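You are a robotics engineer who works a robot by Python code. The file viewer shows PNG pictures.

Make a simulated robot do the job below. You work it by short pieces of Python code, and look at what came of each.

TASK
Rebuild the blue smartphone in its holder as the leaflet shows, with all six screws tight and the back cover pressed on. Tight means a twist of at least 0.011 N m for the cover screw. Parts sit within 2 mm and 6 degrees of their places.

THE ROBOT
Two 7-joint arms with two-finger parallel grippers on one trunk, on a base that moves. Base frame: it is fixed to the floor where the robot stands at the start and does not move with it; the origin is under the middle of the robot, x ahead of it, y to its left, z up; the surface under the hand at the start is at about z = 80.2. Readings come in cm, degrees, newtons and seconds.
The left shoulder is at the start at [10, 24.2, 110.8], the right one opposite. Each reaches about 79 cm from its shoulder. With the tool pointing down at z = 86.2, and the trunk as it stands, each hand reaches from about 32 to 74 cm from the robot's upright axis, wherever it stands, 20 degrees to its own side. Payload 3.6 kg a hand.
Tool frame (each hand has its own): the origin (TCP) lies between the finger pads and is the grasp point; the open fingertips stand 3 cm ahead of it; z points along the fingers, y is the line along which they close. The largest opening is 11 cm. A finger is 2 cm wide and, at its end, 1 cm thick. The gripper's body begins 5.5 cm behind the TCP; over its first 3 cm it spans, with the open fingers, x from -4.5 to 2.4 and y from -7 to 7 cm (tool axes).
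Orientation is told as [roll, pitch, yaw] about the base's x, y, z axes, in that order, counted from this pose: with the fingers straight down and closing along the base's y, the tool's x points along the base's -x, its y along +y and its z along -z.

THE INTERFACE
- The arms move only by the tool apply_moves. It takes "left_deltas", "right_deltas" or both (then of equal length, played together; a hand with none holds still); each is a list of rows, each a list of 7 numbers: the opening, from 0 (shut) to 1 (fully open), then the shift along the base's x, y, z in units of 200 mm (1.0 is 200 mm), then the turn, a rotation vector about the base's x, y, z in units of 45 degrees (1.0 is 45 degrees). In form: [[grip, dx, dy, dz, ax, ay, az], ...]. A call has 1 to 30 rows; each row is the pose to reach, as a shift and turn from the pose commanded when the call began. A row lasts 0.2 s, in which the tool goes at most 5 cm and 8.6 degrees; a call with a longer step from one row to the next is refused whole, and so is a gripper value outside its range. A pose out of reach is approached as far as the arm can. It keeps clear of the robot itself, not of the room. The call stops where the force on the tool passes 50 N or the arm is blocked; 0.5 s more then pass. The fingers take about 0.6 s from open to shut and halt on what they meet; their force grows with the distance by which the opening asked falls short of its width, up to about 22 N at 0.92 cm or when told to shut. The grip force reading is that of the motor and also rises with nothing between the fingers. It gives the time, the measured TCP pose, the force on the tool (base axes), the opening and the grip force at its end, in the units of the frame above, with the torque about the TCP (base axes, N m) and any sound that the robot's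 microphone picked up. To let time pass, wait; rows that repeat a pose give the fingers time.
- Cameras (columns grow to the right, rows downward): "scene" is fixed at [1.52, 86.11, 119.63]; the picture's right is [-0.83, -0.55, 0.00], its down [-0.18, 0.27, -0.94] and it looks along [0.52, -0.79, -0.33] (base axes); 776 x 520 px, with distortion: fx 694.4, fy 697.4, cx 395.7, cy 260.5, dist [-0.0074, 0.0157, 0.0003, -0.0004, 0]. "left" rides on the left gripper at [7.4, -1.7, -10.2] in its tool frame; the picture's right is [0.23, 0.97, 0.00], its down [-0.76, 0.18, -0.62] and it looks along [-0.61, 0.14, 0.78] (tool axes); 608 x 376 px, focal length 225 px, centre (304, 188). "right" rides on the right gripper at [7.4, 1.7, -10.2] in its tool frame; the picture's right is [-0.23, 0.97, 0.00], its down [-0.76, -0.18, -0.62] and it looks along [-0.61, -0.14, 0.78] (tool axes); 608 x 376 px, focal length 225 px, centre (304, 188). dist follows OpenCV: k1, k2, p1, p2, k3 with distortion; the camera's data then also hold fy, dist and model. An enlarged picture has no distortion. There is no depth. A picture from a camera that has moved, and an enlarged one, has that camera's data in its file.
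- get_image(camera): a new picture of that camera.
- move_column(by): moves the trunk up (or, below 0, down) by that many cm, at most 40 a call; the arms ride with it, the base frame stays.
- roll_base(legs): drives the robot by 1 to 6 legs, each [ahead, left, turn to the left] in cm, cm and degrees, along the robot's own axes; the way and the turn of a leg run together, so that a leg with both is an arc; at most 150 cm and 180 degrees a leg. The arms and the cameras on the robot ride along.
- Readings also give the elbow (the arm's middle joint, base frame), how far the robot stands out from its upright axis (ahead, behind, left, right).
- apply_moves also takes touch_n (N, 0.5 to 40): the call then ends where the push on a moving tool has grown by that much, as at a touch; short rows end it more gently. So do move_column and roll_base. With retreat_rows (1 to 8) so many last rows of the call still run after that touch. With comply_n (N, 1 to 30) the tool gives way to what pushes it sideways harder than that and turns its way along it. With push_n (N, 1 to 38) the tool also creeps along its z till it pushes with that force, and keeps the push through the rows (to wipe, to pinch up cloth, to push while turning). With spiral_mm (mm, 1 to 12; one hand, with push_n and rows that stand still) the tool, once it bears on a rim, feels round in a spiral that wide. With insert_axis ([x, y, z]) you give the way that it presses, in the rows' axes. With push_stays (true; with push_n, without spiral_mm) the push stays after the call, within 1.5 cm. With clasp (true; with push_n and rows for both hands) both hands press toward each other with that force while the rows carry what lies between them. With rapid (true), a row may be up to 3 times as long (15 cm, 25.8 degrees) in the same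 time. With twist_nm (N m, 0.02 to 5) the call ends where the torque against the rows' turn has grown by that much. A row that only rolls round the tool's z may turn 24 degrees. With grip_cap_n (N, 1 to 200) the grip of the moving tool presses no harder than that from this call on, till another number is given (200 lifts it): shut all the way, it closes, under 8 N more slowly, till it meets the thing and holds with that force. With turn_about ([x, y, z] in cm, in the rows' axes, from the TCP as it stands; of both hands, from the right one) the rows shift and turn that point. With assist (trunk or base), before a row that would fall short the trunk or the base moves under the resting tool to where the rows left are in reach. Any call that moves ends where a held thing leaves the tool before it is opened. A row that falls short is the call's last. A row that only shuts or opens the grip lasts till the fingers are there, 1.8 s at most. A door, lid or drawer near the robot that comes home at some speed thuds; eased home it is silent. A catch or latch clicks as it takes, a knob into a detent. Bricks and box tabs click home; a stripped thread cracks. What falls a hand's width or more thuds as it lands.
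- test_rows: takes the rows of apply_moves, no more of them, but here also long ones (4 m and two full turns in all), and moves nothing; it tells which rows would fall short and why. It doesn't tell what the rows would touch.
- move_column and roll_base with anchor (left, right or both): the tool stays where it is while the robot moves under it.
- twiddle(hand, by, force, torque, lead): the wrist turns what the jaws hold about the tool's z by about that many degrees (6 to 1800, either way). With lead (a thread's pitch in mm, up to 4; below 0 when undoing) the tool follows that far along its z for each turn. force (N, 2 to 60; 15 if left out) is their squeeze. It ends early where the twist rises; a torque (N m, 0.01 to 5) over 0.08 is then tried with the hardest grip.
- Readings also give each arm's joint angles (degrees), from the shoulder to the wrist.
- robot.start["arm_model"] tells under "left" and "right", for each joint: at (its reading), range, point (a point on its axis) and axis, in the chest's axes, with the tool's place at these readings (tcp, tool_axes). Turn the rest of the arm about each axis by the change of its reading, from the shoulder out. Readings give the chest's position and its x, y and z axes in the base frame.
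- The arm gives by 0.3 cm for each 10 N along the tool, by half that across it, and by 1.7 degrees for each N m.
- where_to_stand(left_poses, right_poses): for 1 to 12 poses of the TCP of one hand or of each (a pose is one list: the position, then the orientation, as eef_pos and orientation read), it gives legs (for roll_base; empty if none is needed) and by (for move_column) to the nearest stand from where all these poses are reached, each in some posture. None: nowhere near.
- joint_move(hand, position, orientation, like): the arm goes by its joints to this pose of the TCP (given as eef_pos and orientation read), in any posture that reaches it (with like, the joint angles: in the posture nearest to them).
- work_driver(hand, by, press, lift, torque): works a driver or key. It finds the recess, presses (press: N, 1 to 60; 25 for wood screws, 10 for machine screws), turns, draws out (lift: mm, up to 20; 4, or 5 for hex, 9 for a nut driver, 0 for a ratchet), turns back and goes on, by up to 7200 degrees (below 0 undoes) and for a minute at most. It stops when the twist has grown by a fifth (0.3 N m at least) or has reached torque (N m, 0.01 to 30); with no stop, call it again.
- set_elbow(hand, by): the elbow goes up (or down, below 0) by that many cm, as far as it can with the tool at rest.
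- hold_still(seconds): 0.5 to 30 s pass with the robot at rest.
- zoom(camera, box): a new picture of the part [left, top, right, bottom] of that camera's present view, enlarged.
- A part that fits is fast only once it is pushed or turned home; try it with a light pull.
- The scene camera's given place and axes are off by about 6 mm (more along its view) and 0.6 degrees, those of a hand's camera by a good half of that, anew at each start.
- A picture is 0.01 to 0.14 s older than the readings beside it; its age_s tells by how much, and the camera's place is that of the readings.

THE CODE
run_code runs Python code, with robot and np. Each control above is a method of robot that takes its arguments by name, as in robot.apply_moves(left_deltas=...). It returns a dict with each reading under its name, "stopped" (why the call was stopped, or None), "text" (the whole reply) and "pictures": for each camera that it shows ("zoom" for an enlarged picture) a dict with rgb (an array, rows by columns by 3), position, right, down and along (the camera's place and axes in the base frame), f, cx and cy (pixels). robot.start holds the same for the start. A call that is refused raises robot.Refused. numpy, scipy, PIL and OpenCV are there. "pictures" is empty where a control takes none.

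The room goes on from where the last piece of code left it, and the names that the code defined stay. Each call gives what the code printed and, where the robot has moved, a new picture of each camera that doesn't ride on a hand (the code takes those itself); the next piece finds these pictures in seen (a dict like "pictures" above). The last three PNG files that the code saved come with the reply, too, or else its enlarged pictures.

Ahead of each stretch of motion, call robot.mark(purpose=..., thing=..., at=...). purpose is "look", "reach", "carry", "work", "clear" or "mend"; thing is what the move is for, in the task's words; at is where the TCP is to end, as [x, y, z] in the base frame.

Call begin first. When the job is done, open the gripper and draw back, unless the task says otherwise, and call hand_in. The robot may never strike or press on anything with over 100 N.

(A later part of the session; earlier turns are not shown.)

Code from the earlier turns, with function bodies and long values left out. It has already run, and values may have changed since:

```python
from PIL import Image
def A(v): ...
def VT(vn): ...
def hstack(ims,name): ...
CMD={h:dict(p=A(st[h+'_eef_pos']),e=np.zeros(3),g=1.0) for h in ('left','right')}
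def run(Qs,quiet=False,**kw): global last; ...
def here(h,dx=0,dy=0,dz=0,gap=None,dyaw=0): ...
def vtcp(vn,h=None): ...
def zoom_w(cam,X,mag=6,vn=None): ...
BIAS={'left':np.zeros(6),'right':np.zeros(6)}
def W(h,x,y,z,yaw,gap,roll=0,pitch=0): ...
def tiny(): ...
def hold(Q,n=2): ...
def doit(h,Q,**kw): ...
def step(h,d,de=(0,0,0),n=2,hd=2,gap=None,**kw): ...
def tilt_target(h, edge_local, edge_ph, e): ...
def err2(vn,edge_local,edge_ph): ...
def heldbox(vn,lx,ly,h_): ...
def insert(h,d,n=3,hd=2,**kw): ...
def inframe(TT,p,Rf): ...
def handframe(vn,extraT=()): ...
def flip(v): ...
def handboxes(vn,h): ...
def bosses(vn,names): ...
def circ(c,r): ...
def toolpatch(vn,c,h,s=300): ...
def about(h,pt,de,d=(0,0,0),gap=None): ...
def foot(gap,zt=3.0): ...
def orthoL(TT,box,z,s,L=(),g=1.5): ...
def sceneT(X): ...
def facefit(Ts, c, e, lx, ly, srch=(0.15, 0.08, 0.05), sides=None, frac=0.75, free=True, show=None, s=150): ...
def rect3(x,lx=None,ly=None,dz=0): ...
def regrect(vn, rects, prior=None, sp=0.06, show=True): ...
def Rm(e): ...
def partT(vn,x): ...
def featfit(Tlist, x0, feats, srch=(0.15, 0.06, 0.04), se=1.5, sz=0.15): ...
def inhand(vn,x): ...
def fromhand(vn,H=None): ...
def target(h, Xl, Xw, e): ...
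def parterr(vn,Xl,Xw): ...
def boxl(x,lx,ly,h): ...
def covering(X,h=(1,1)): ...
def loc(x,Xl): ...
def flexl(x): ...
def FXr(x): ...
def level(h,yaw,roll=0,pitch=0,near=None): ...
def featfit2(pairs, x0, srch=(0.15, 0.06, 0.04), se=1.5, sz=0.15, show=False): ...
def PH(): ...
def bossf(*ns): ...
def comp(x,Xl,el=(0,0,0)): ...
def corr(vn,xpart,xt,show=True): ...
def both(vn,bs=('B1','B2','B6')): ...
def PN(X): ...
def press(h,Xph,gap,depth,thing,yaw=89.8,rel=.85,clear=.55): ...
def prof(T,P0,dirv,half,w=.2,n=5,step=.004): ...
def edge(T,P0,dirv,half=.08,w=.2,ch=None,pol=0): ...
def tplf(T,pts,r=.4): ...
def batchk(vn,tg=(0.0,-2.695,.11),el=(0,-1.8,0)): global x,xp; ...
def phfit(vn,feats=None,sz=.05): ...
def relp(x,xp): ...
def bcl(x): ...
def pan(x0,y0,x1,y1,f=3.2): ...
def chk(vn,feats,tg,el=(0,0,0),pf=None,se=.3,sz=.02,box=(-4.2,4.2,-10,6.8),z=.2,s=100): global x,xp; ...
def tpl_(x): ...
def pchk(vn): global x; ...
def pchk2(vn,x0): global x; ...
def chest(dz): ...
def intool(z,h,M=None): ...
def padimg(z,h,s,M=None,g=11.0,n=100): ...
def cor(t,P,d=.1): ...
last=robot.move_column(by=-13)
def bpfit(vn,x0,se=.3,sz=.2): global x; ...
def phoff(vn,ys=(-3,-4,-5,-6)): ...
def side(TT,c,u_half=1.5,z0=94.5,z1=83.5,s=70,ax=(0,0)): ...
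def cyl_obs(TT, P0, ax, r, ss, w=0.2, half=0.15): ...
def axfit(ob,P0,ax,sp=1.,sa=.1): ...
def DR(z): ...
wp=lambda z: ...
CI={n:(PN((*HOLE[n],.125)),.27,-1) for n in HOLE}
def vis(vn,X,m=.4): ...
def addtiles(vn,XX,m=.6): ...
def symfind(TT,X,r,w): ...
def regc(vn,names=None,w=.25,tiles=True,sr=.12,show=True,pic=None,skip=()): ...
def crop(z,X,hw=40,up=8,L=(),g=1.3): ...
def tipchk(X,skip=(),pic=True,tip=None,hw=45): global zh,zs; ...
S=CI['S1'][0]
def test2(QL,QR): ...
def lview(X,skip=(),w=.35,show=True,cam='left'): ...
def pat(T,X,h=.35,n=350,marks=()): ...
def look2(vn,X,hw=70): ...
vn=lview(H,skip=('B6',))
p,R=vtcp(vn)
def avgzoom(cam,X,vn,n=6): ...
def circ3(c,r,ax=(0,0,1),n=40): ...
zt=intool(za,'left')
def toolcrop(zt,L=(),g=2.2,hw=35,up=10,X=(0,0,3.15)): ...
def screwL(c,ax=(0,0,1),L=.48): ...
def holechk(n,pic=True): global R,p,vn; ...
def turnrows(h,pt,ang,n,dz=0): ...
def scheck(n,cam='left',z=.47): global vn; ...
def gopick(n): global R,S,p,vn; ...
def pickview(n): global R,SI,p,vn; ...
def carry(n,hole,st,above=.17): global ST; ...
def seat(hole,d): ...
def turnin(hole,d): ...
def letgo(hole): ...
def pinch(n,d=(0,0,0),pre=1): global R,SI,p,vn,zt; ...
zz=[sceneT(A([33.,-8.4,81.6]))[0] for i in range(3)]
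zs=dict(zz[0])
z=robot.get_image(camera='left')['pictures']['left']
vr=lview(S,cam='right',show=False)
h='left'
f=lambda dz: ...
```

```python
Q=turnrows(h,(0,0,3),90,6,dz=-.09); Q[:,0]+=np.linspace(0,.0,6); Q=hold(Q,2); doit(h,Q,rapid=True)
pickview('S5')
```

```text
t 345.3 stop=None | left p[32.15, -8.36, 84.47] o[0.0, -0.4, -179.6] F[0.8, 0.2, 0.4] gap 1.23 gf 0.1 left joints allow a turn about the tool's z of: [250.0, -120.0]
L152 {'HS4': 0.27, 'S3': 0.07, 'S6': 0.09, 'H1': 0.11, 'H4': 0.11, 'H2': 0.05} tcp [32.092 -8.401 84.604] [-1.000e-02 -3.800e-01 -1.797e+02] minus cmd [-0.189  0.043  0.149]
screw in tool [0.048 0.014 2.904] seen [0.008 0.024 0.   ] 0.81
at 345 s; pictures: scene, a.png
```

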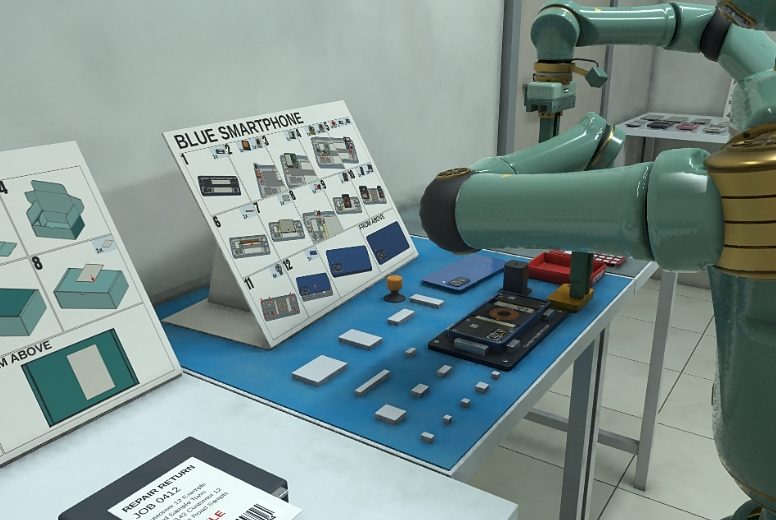

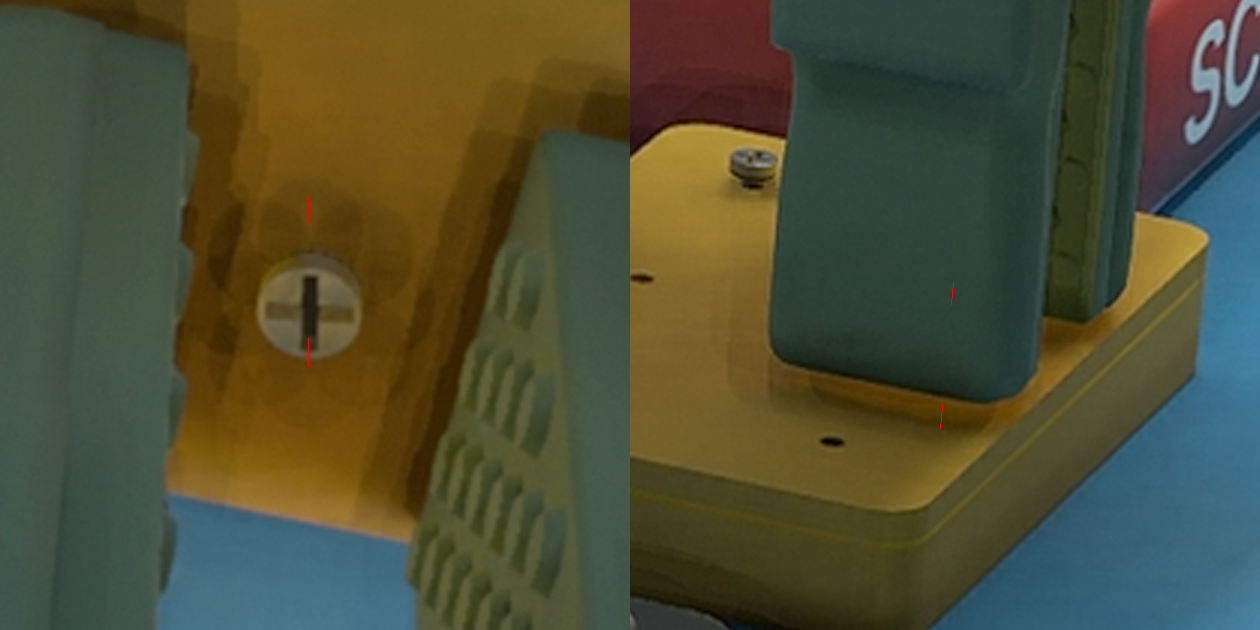

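```python
def pinch(n,d=(0,0,0),pre=1,cap=10):
    global vn,p,R,SI,zt
    run({'left':A([here('left',*d,gap=.8)]*pre+[here('left',*d,gap=0)]*3)},grip_cap_n=cap); print(last.get('left_mean force'))
    vn=lview(S,skip=(n,)); p,R=vtcp(vn); SI=R.T@(S-p); print('block axis / head top in tool',np.round(SI,3))
    zt=intool(avgzoom('left',p+R@A([0,0,3.2]),vn,4),'left')
    hstack([toolcrop(zt,hw=30,g=1.5),toolcrop(zt,screwL((SI[0],0,SI[2])),hw=30,g=1.5)],'a.png')
pinch('S5',(0,0,0),pre=0)
```

```text
t 346.9 stop=None | left p[32.17, -8.36, 84.5] o[-0.3, -0.1, -179.6] F[-0.2, 0.1, 0.0] gap 0.33 gf 12.0 left joints allow a turn about the tool's z of: [250.0, -120.0]
[0.19, -0.25, 0.35]
L153 {'S3': 0.02, 'S6': 0.02, 'H1': 0.01, 'H4': 0.03, 'H2': 0.02} tcp [32.124 -8.423 84.656] [-3.8000e-01 -1.2000e-01 -1.7964e+02] minus cmd [-0.157  0.021  0.201]
block axis / head top in tool [0.003 0.01  2.956]
at 347 s; pictures: scene, a.png
```

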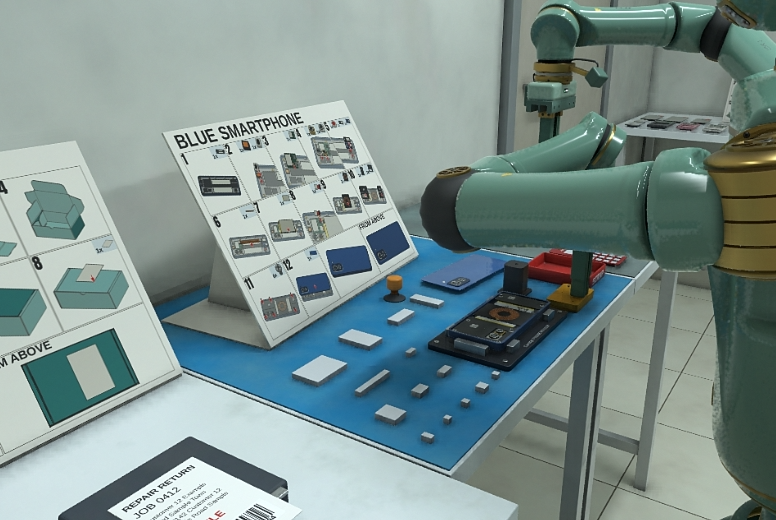

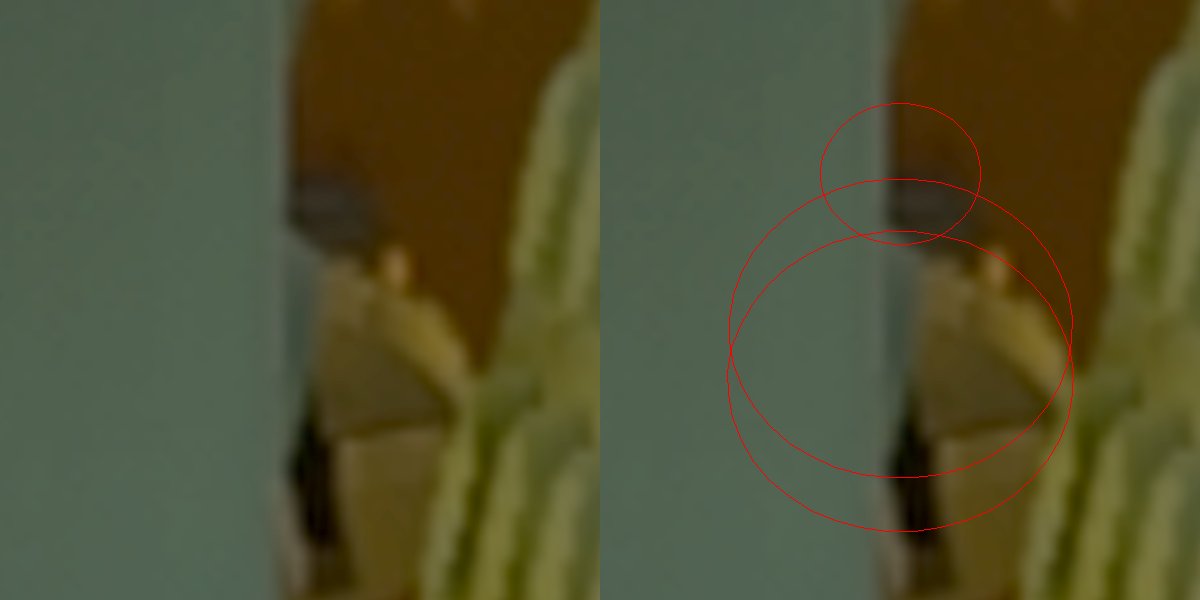

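```python
Hh=R.T@(A([S[0],S[1],81.45])-p)
hstack([toolcrop(zt,hw=40,up=8,g=1.9,X=(0,0,3.05)),toolcrop(zt,screwL((0,0,2.79))+[circ3(Hh,.1)],hw=40,up=8,g=1.9,X=(0,0,3.05)),toolcrop(zt,screwL((-.09,0,2.93),(.2,0,1))+[circ3(Hh,.1)],hw=40,up=8,g=1.9,X=(0,0,3.05))],'a.png')
zz=[sceneT(S)[0] for i in range(3)]; zs=dict(zz[0]); zs['rgb']=np.mean([z['rgb'].astype(float) for z in zz],0).astype(np.uint8)
crop(zs,S,hw=90,up=4,g=1.8).save('b.png')
```

```text
at 347 s; pictures: a.png, b.png
```

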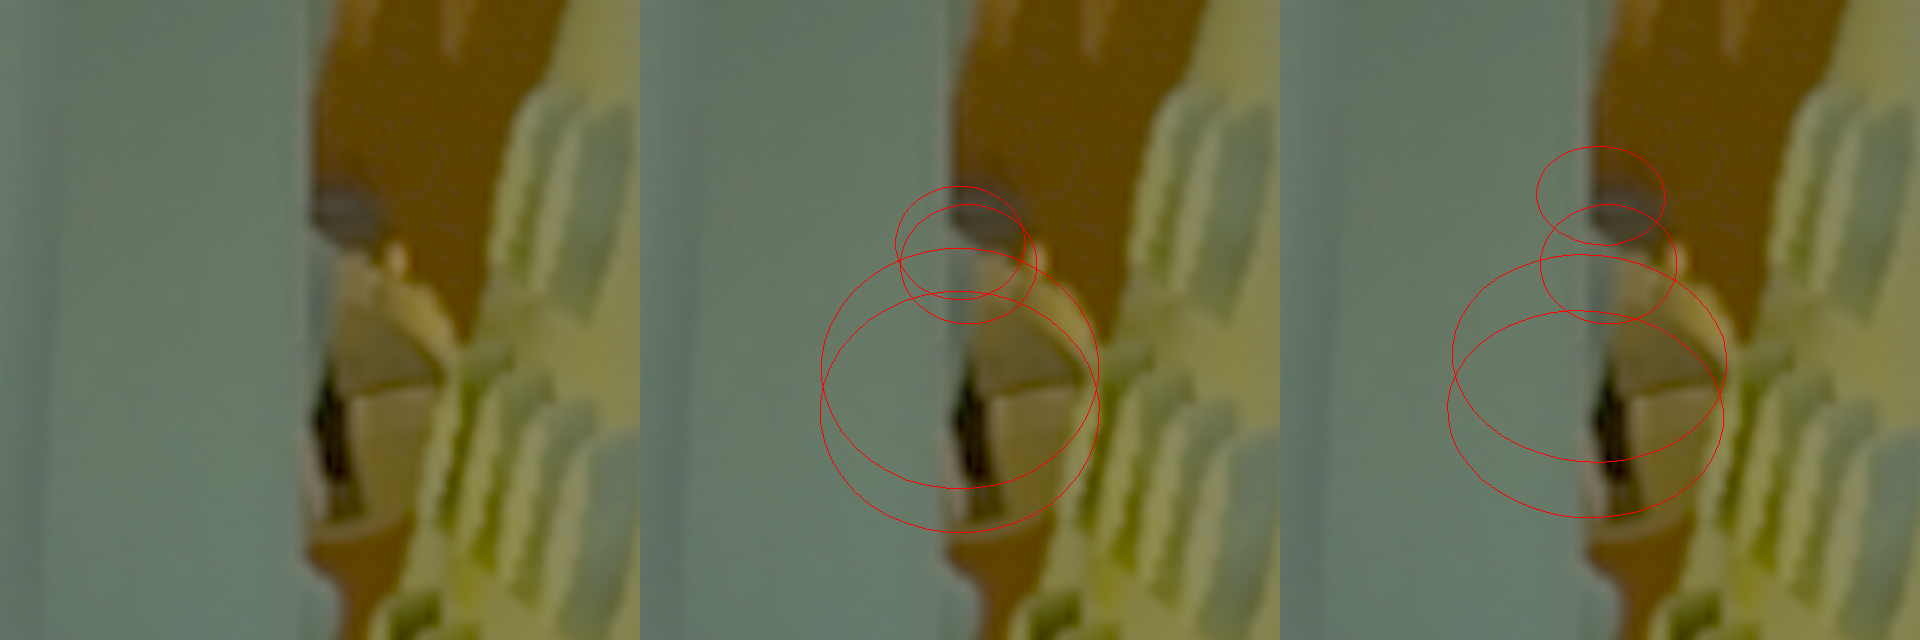

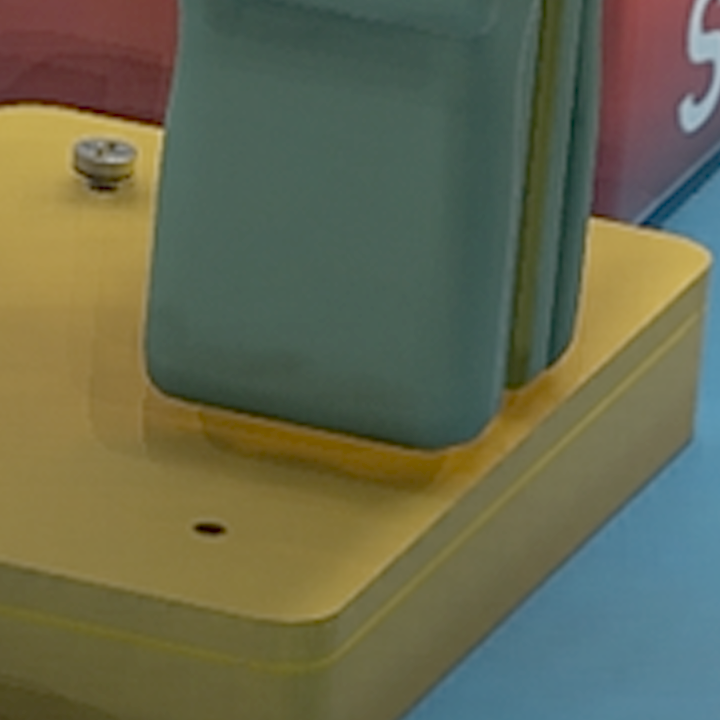

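```python
run({h:A([here(h,0,0,-.02,gap=.85),here(h,0,0,-.02,gap=.85)])}); pickview('S5')
```

```text
t 348.7 stop=None | left p[32.18, -8.34, 84.49] o[0.1, 0.1, -179.5] F[-0.4, 0.2, 0.4] gap 0.84 gf 0.1 left joints allow a turn about the tool's z of: [250.0, -120.0]
L154 {'S3': 0.02, 'S6': 0.03, 'H1': 0.03, 'H4': 0.04, 'H2': 0.03} tcp [32.119 -8.4   84.628] [-9.0000e-02 -1.8000e-01 -1.7966e+02] minus cmd [-0.162  0.044  0.193]
screw in tool [0.012 0.019 2.928] seen [-0.1   -0.111  0.   ] 0.35
at 349 s; pictures: scene, a.png
```

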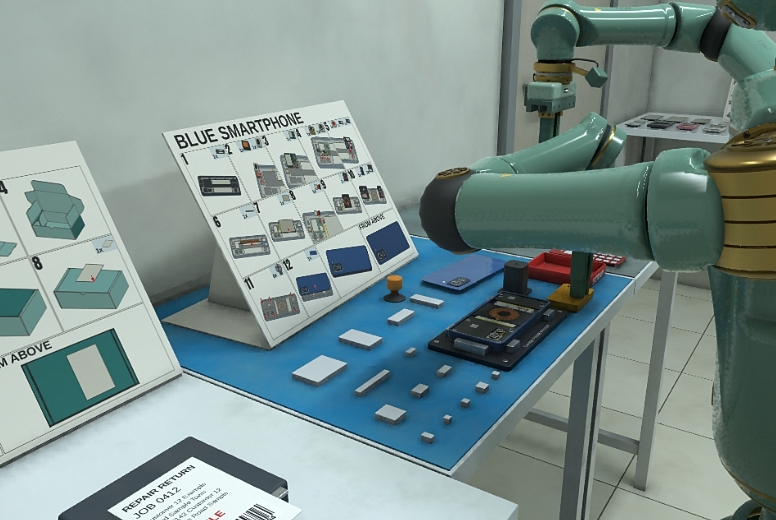

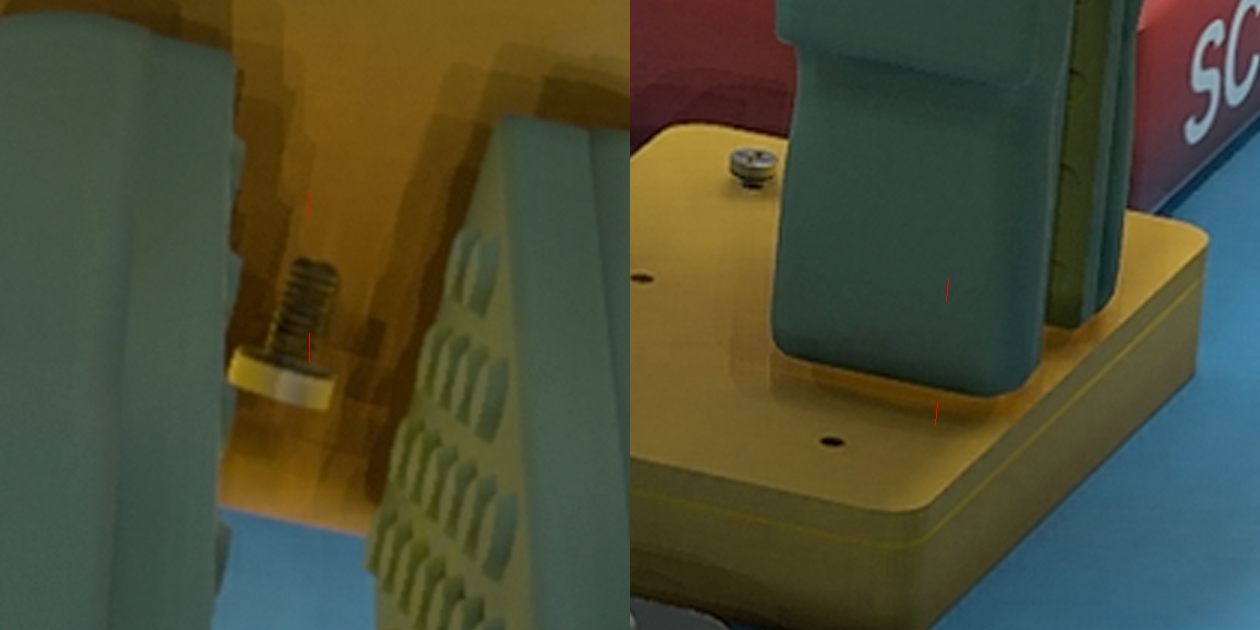

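```python
h='left'; del CI['S5']; S=CI['S3'][0]
BIAS['left']=A([.17,-.03,-.14,0.1,0.1,-.2])
robot.mark(purpose='reach',thing='screw',at=[S[0],S[1],84.62])
f=lambda dz:W('left',S[0],S[1],81.7+2.93+dz,180,1.15)
Q=A([here(h,0,0,.05,gap=1.5),here(h,0,0,.5,gap=1.5),here(h,.3,-.3,1.1,gap=1.5),(here(h,0,0,1.4)+f(1.4))/2,f(1.2),f(.7),f(.35),f(.12),f(0),f(0),f(0)]); Q[3,6]=1.5
doit(h,Q,grip_cap_n=200); pickview('S3')
addtiles(vn,[A([31.9,-8.4,81.6])],m=.9); orthoL(VT(vn),(30.5,33.5,-10,-7),81.6,200).save('b.png')
```

```text
t 351.3 stop=None | left p[35.0, -11.12, 84.62] o[0.0, -0.2, -179.8] F[0.1, -0.3, 0.5] gap 1.16 gf 0.0 left joints allow a turn about the tool's z of: [240.0, -120.0]
L155 {'HS4': 0.33, 'H1': 0.08, 'H4': 0.06, 'H2': 0.03} tcp [ 34.768 -11.063  84.691] [-9.0000e-02 -3.6000e-01 -1.7987e+02] minus cmd [-0.115 -0.012  0.201]
screw in tool [-0.036 -0.038  2.992] seen [0.    0.006 0.   ] 0.87
at 351 s; pictures: scene, a.png, b.png
```

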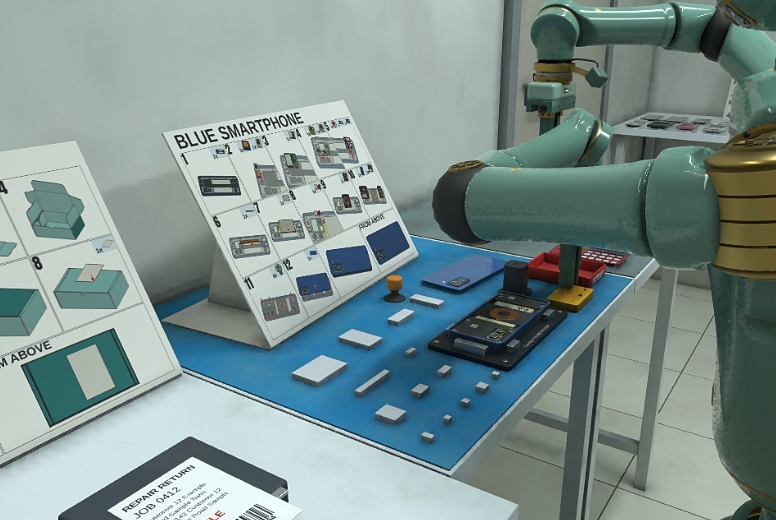

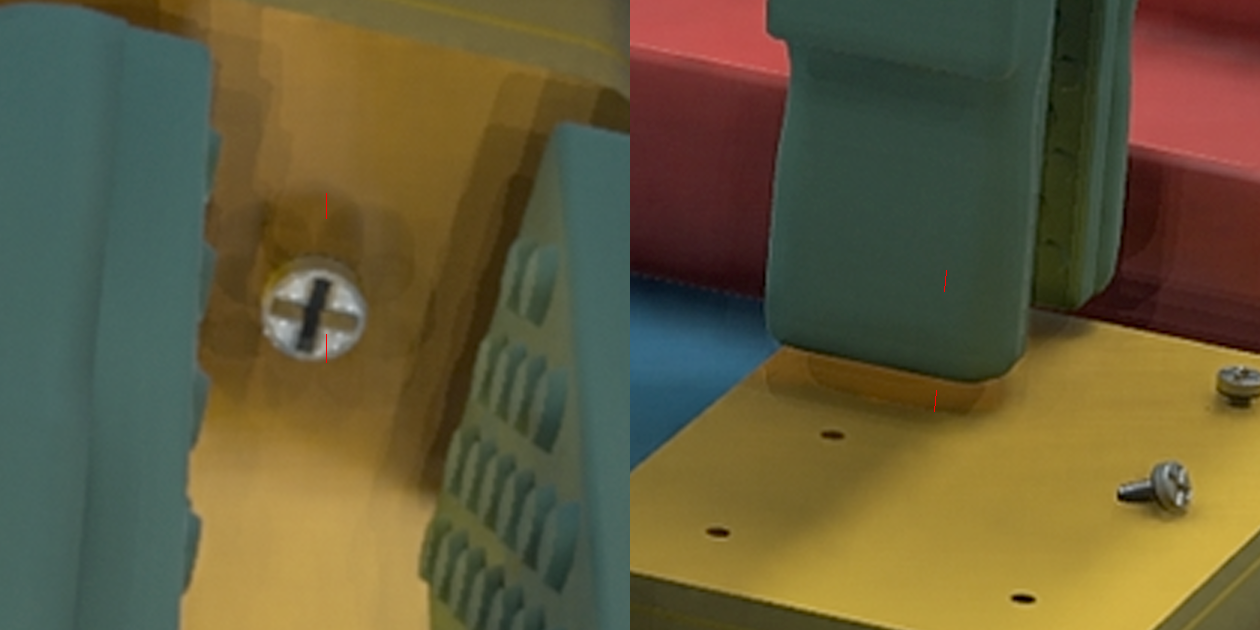

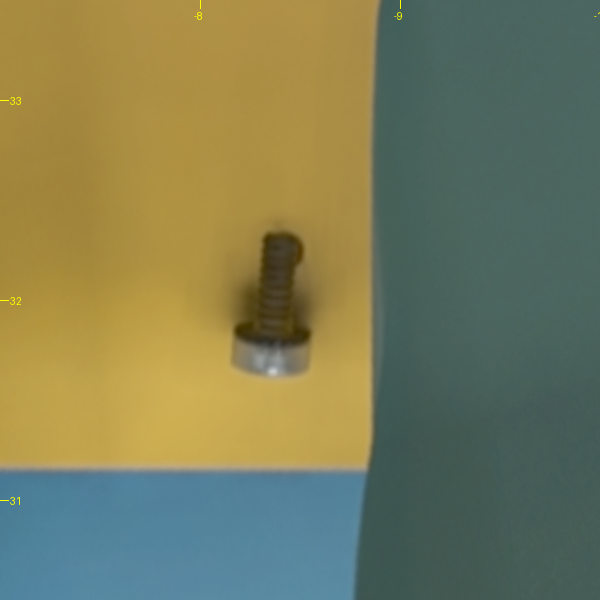

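```python
step(h,(-.025,.03,-.09),n=1,hd=2,gap=.8); pickview('S3')
```

```text
t 352.2 stop=None | left p[34.78, -10.87, 84.49] o[0.1, -0.3, 179.7] F[0.2, 1.0, -0.5] gap 0.73 gf 0.1 left joints allow a turn about the tool's z of: [240.0, -120.0]
L156 {'HS4': 0.22, 'H1': 0.07, 'H4': 0.09, 'H2': 0.0} tcp [ 34.625 -11.001  84.555] [ 6.0000e-02 -2.6000e-01  1.7959e+02] minus cmd [-0.233  0.02   0.155]
screw in tool [0.101 0.017 2.854] seen [-0.008  0.01   0.   ] 0.59
at 352 s; pictures: scene, a.png
```

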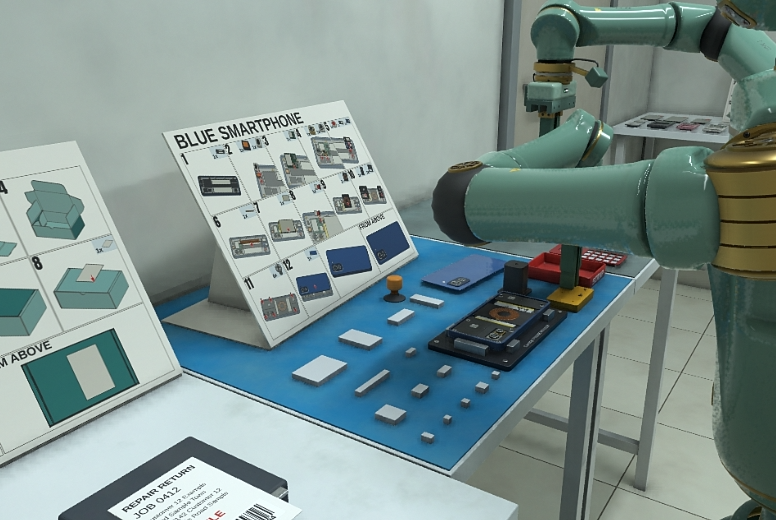

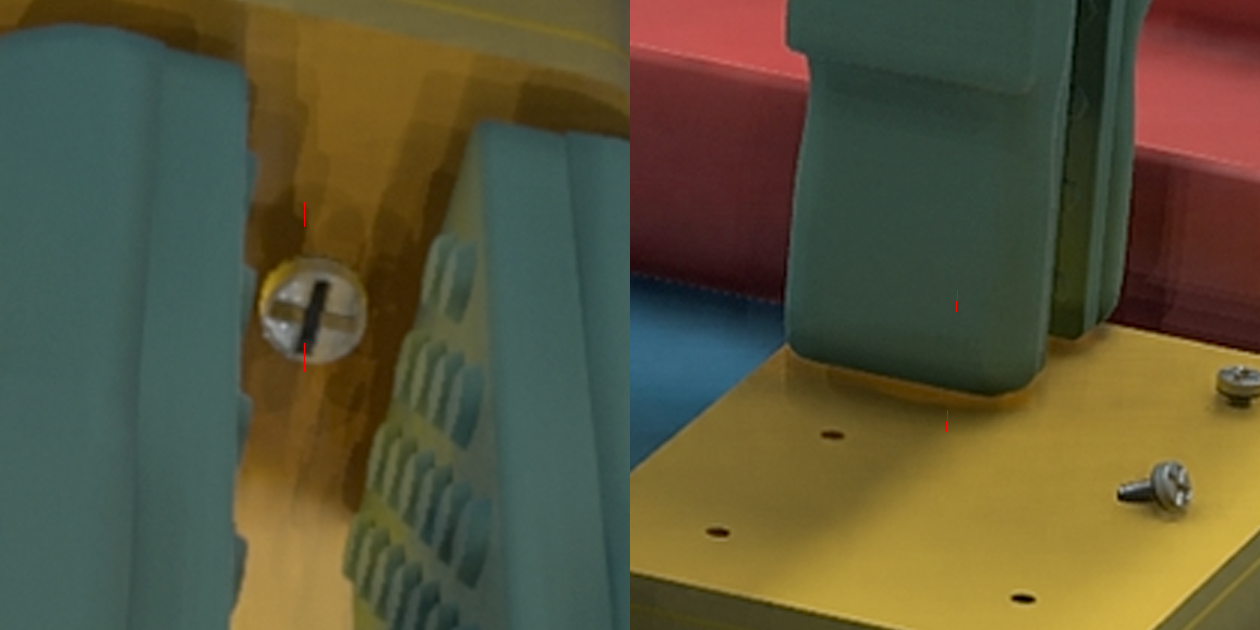

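```python
step(h,(.02,0,.035),n=1,hd=2); pickview('S3')
```

```text
t 352.9 stop=None | left p[34.79, -10.87, 84.49] o[0.1, -0.3, 179.7] F[0.7, -0.2, 0.0] gap 0.73 gf 0.0 left joints allow a turn about the tool's z of: [240.0, -120.0]
L157 {'HS4': 0.21, 'S6': 0.02, 'H1': 0.07, 'H4': 0.09, 'H2': 0.02} tcp [ 34.631 -10.978  84.571] [ 5.000e-02 -2.600e-01  1.796e+02] minus cmd [-0.247  0.043  0.136]
screw in tool [0.096 0.04  2.87 ] seen [-0.009  0.013  0.   ] 0.59
at 353 s; pictures: scene, a.png
```

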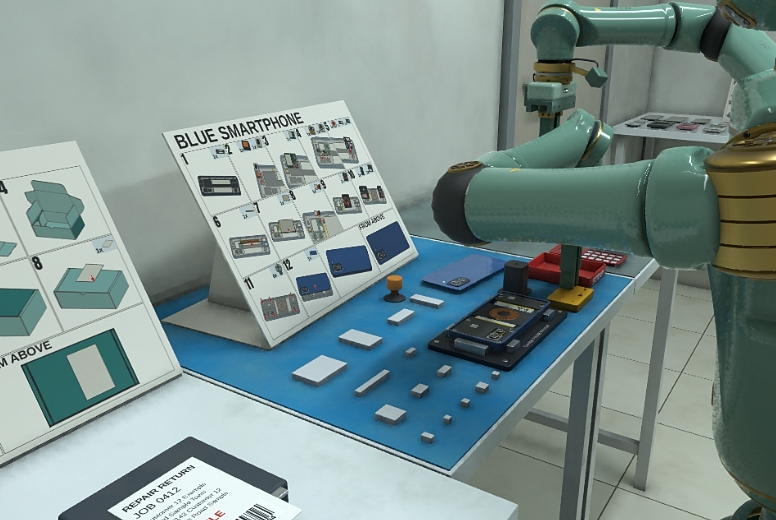

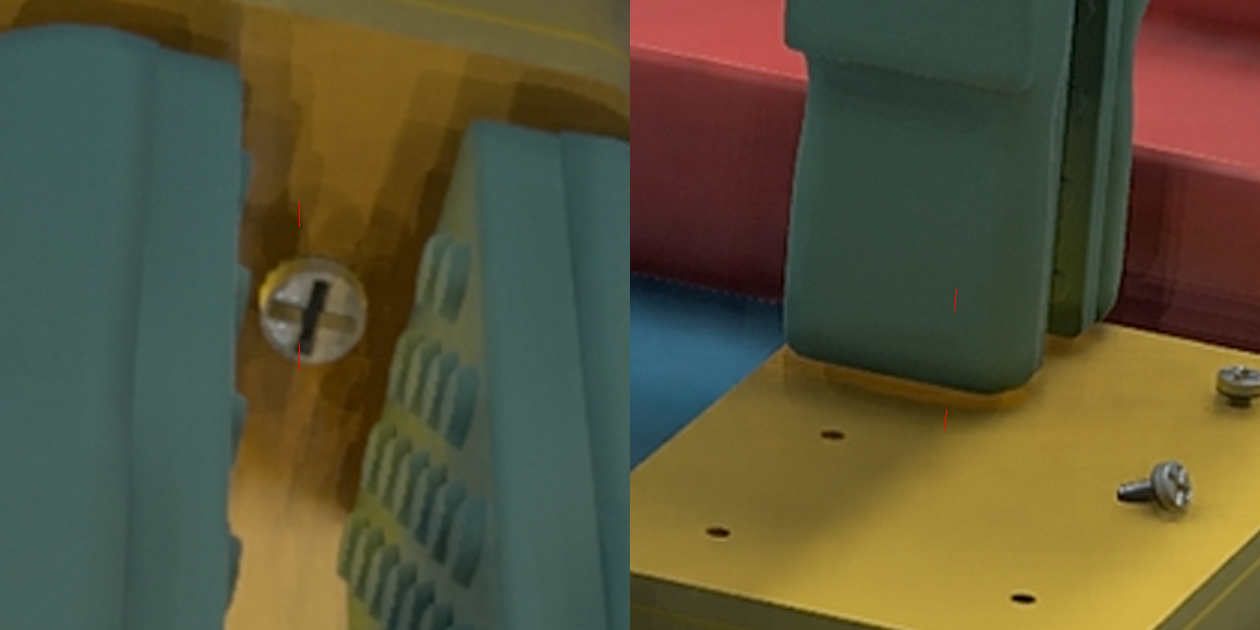

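```python
def screwL(c,ax=(0,0,1),L=.53): ax=A(ax)/np.linalg.norm(ax); return [circ3(c,.2,ax),circ3(A(c)+.13*ax,.2,ax),circ3(A(c)+L*ax,.085,ax)]
def pinch(n,d=(0,0,0),pre=0):
    global vn,p,R,SI,zt
    run({'left':A([here('left',*d,gap=.73)]*pre+[here('left',*d,gap=.1)]*2)}); print(last.get('left_mean force'))
    vn=lview(S,skip=(n,)); p,R=vtcp(vn); SI=R.T@(S-p); print('block axis / head top in tool',np.round(SI,3))
    zt=intool(avgzoom('left',p+R@A([0,0,3.2]),vn,4),'left'); Hh=R.T@(A([S[0],S[1],81.45])-p)
    hstack([toolcrop(zt,hw=35,g=1.7),toolcrop(zt,screwL((SI[0],0,SI[2]))[:2]+[circ3(Hh,.1)],hw=35,g=1.7)],'a.png')
pinch('S3',(-.04,0,0))
```

```text
t 354.1 stop=stopped in row 2 (left hand): the held thing left the tool; the commanded pose is now the measured one | left p[34.93, -10.98, 84.73] o[0.1, -0.4, 179.7] F[-0.2, 0.7, 1.1] gap 0.01 gf 16.4 left joints allow a turn about the tool's z of: [240.0, -130.0] stopped in row 2 (left hand): the held thing left the tool; the commanded pose is now the measured one
None
L158 {'HS4': 0.26, 'S6': 0.22, 'H1': 0.07, 'H4': 0.03, 'H2': 0.07} tcp [ 34.711 -11.014  84.736] [-1.0000e-02 -3.5000e-01  1.7952e+02] minus cmd [-0.219 -0.034  0.006]
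block axis / head top in tool [0.021 0.008 3.036]
at 354 s; pictures: scene, a.png
```

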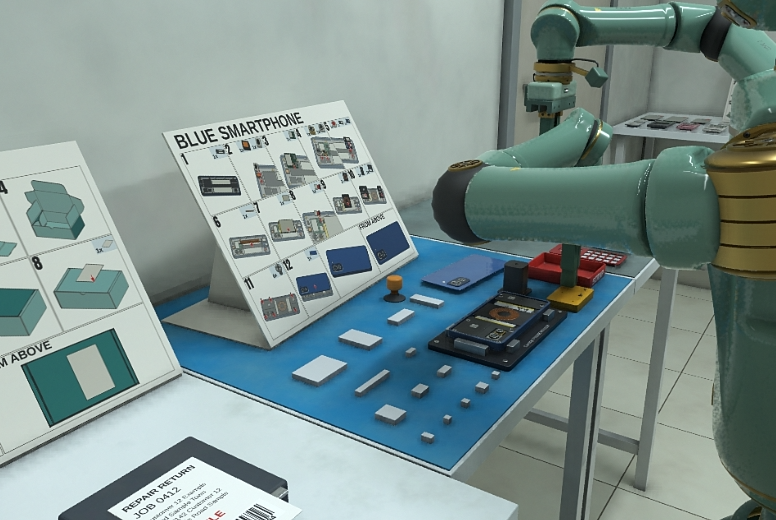

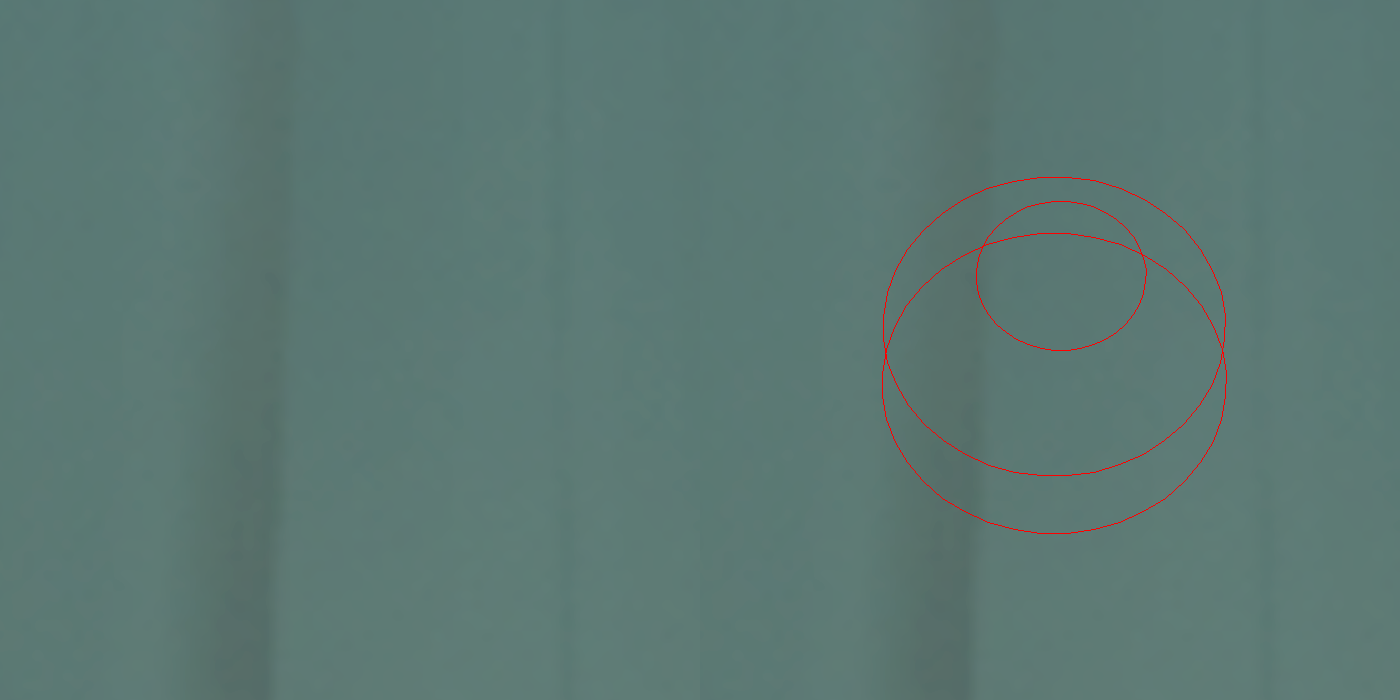

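```python
robot.mark(purpose='mend',thing='screw',at=[S[0],S[1],84.6])
CMD[h]['e']=A([.1,-.1,179.8])
run({h:A([here(h,0,0,.05,gap=.36)])}); print(last['left_finger_gap'],last['left_grip_force'])
run({h:A([here(h,0,0,0,gap=.8)])}); pickview('S3')
```

```text
t 354.8 stop=None | left p[34.91, -10.99, 84.76] o[0.1, -0.4, 179.7] F[0.0, -0.7, -0.8] gap 0.4 gf 0.0 left joints allow a turn about the tool's z of: [240.0, -130.0]
0.4 0.0
t 355.2 stop=None | left p[34.91, -10.93, 84.7] o[0.1, -0.4, 179.7] F[-0.6, 0.5, -0.2] gap 0.8 gf 0.1 left joints allow a turn about the tool's z of: [240.0, -130.0]
L159 {'HS4': 0.19, 'S6': 0.06, 'H1': 0.08, 'H4': 0.11, 'H2': 0.06} tcp [ 34.677 -10.967  84.683] [-9.0000e-02 -4.1000e-01  1.7954e+02] minus cmd [-0.253  0.013 -0.097]
screw in tool [0.057 0.059 2.983] seen [-0.075  0.074  0.   ] 0.55
at 355 s; pictures: scene, a.png
```

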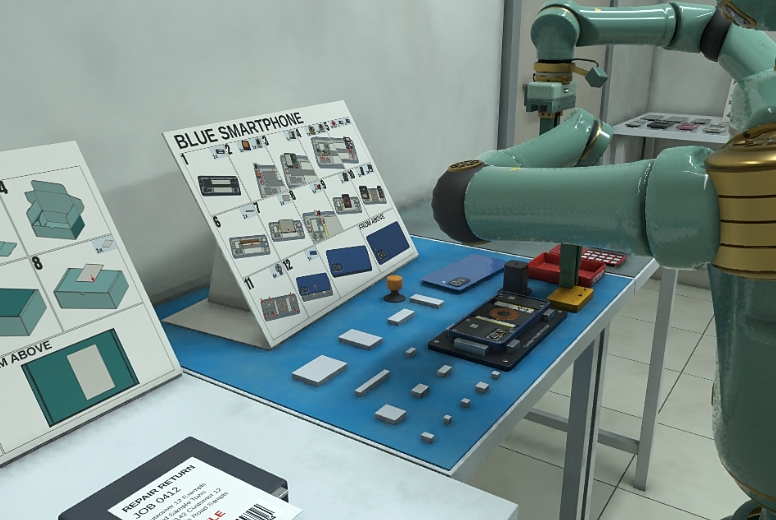

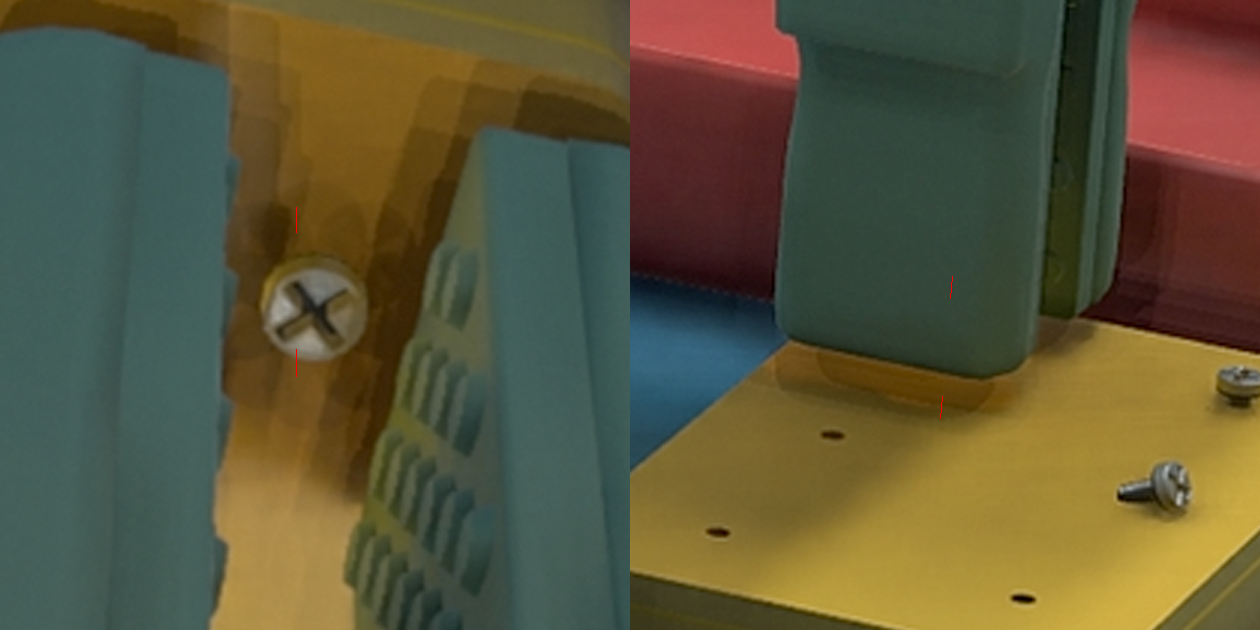

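```python
step(h,(.03,-.04,-.09),n=1,hd=3); pickview('S3')
```

```text
t 356.1 stop=None | left p[34.95, -11.02, 84.69] o[0.1, -0.4, 179.7] F[0.0, 0.2, 0.0] gap 0.8 gf 0.1 left joints allow a turn about the tool's z of: [240.0, -130.0]
L160 {'HS4': 0.22, 'S6': 0.17, 'H1': 0.07, 'H4': 0.06, 'H2': 0.07} tcp [ 34.723 -11.044  84.679] [-6.0000e-02 -4.3000e-01  1.7952e+02] minus cmd [-0.237 -0.024 -0.011]
screw in tool [ 0.012 -0.02   2.979] seen [-0.002 -0.005  0.   ] 0.72
at 356 s; pictures: scene, a.png
```

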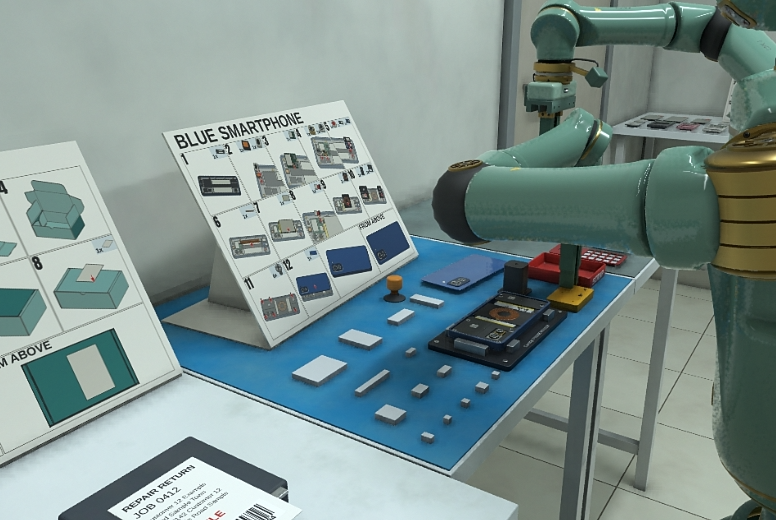

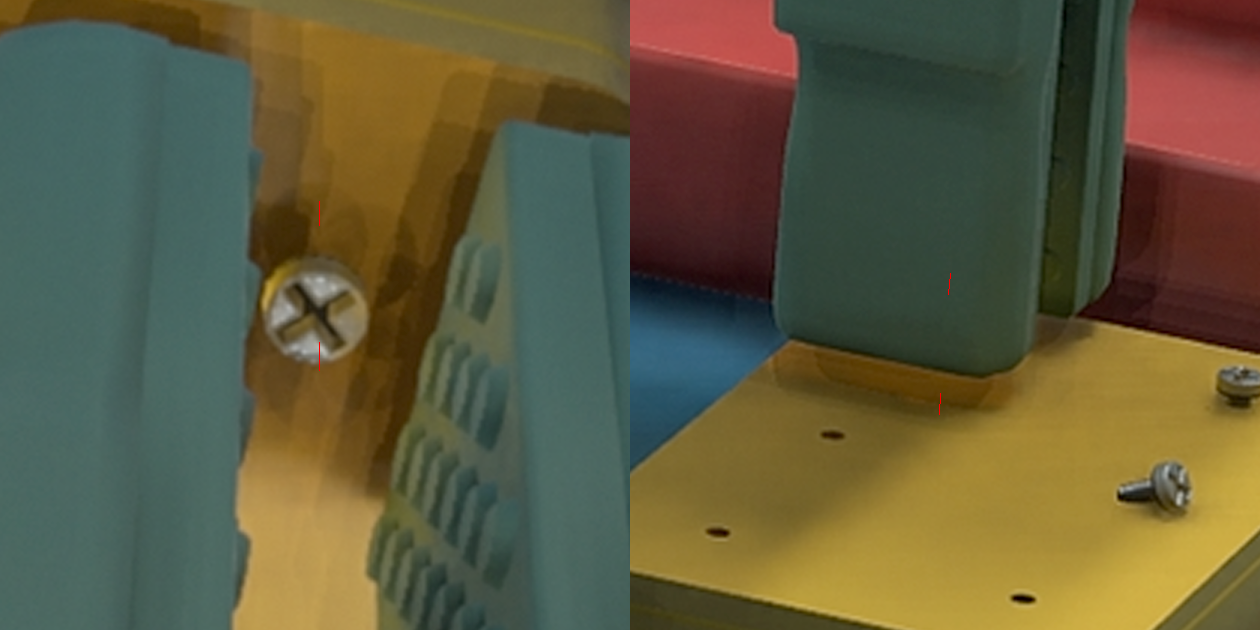

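```python
step(h,(0,0,-.06),n=1,hd=2); pickview('S3')
```

```text
t 356.8 stop=None | left p[34.96, -11.02, 84.69] o[0.1, -0.4, 179.7] F[0.1, -0.1, -0.4] gap 0.8 gf 0.2 left joints allow a turn about the tool's z of: [240.0, -130.0]
L161 {'HS4': 0.18, 'S6': 0.11, 'H1': 0.07, 'H4': 0.1, 'H2': 0.08} tcp [ 34.724 -11.041  84.659] [-9.0000e-02 -4.2000e-01  1.7954e+02] minus cmd [-0.236 -0.021  0.029]
screw in tool [ 0.01  -0.015  2.959] seen [0.    0.005 0.   ] 0.72
at 357 s; pictures: scene, a.png
```

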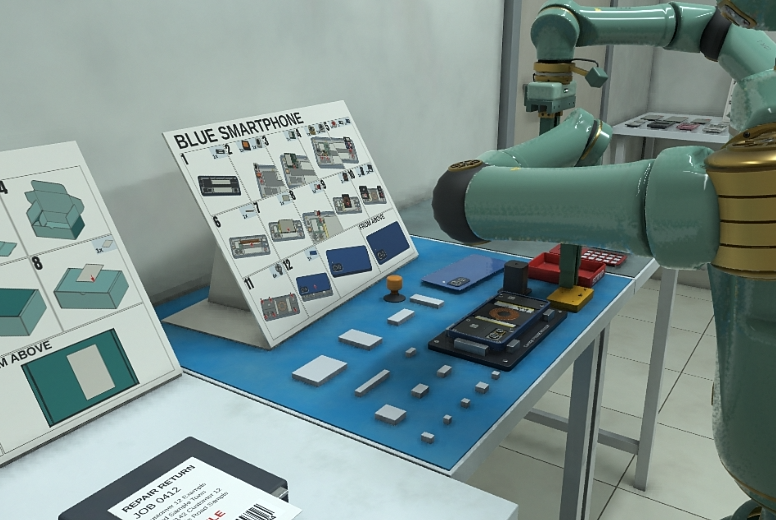

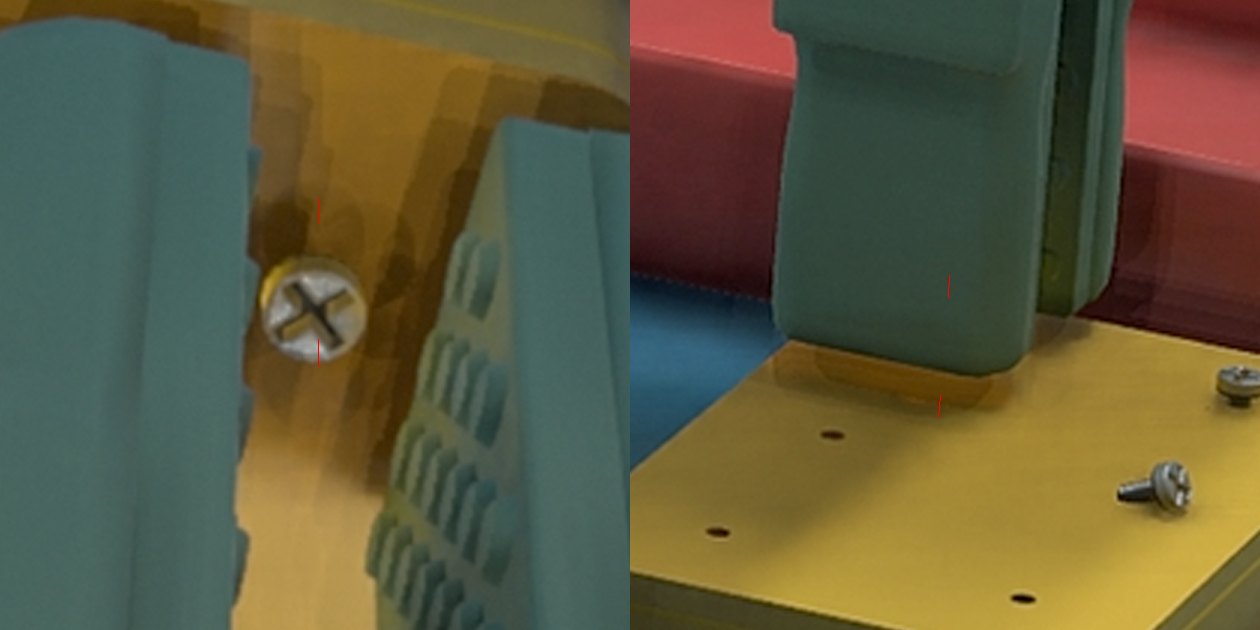

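```python
step(h,(0,0,-.07),n=1,hd=3); pickview('S3')
```

```text
t 357.7 stop=None | left p[34.96, -11.11, 84.44] o[0.1, -0.4, 179.7] F[0.5, 0.4, 0.0] gap 0.8 gf 0.1 left joints allow a turn about the tool's z of: [240.0, -120.0]
L162 {'HS4': 0.36, 'S6': 0.16, 'H1': 0.08, 'H4': 0.04, 'H2': 0.1} tcp [ 34.75  -11.139  84.591] [-8.0000e-02 -3.4000e-01  1.7958e+02] minus cmd [-0.21  -0.119  0.031]
screw in tool [-0.021 -0.113  2.892] seen [ 0.003 -0.03   0.   ] 0.73
at 358 s; pictures: scene, a.png
```

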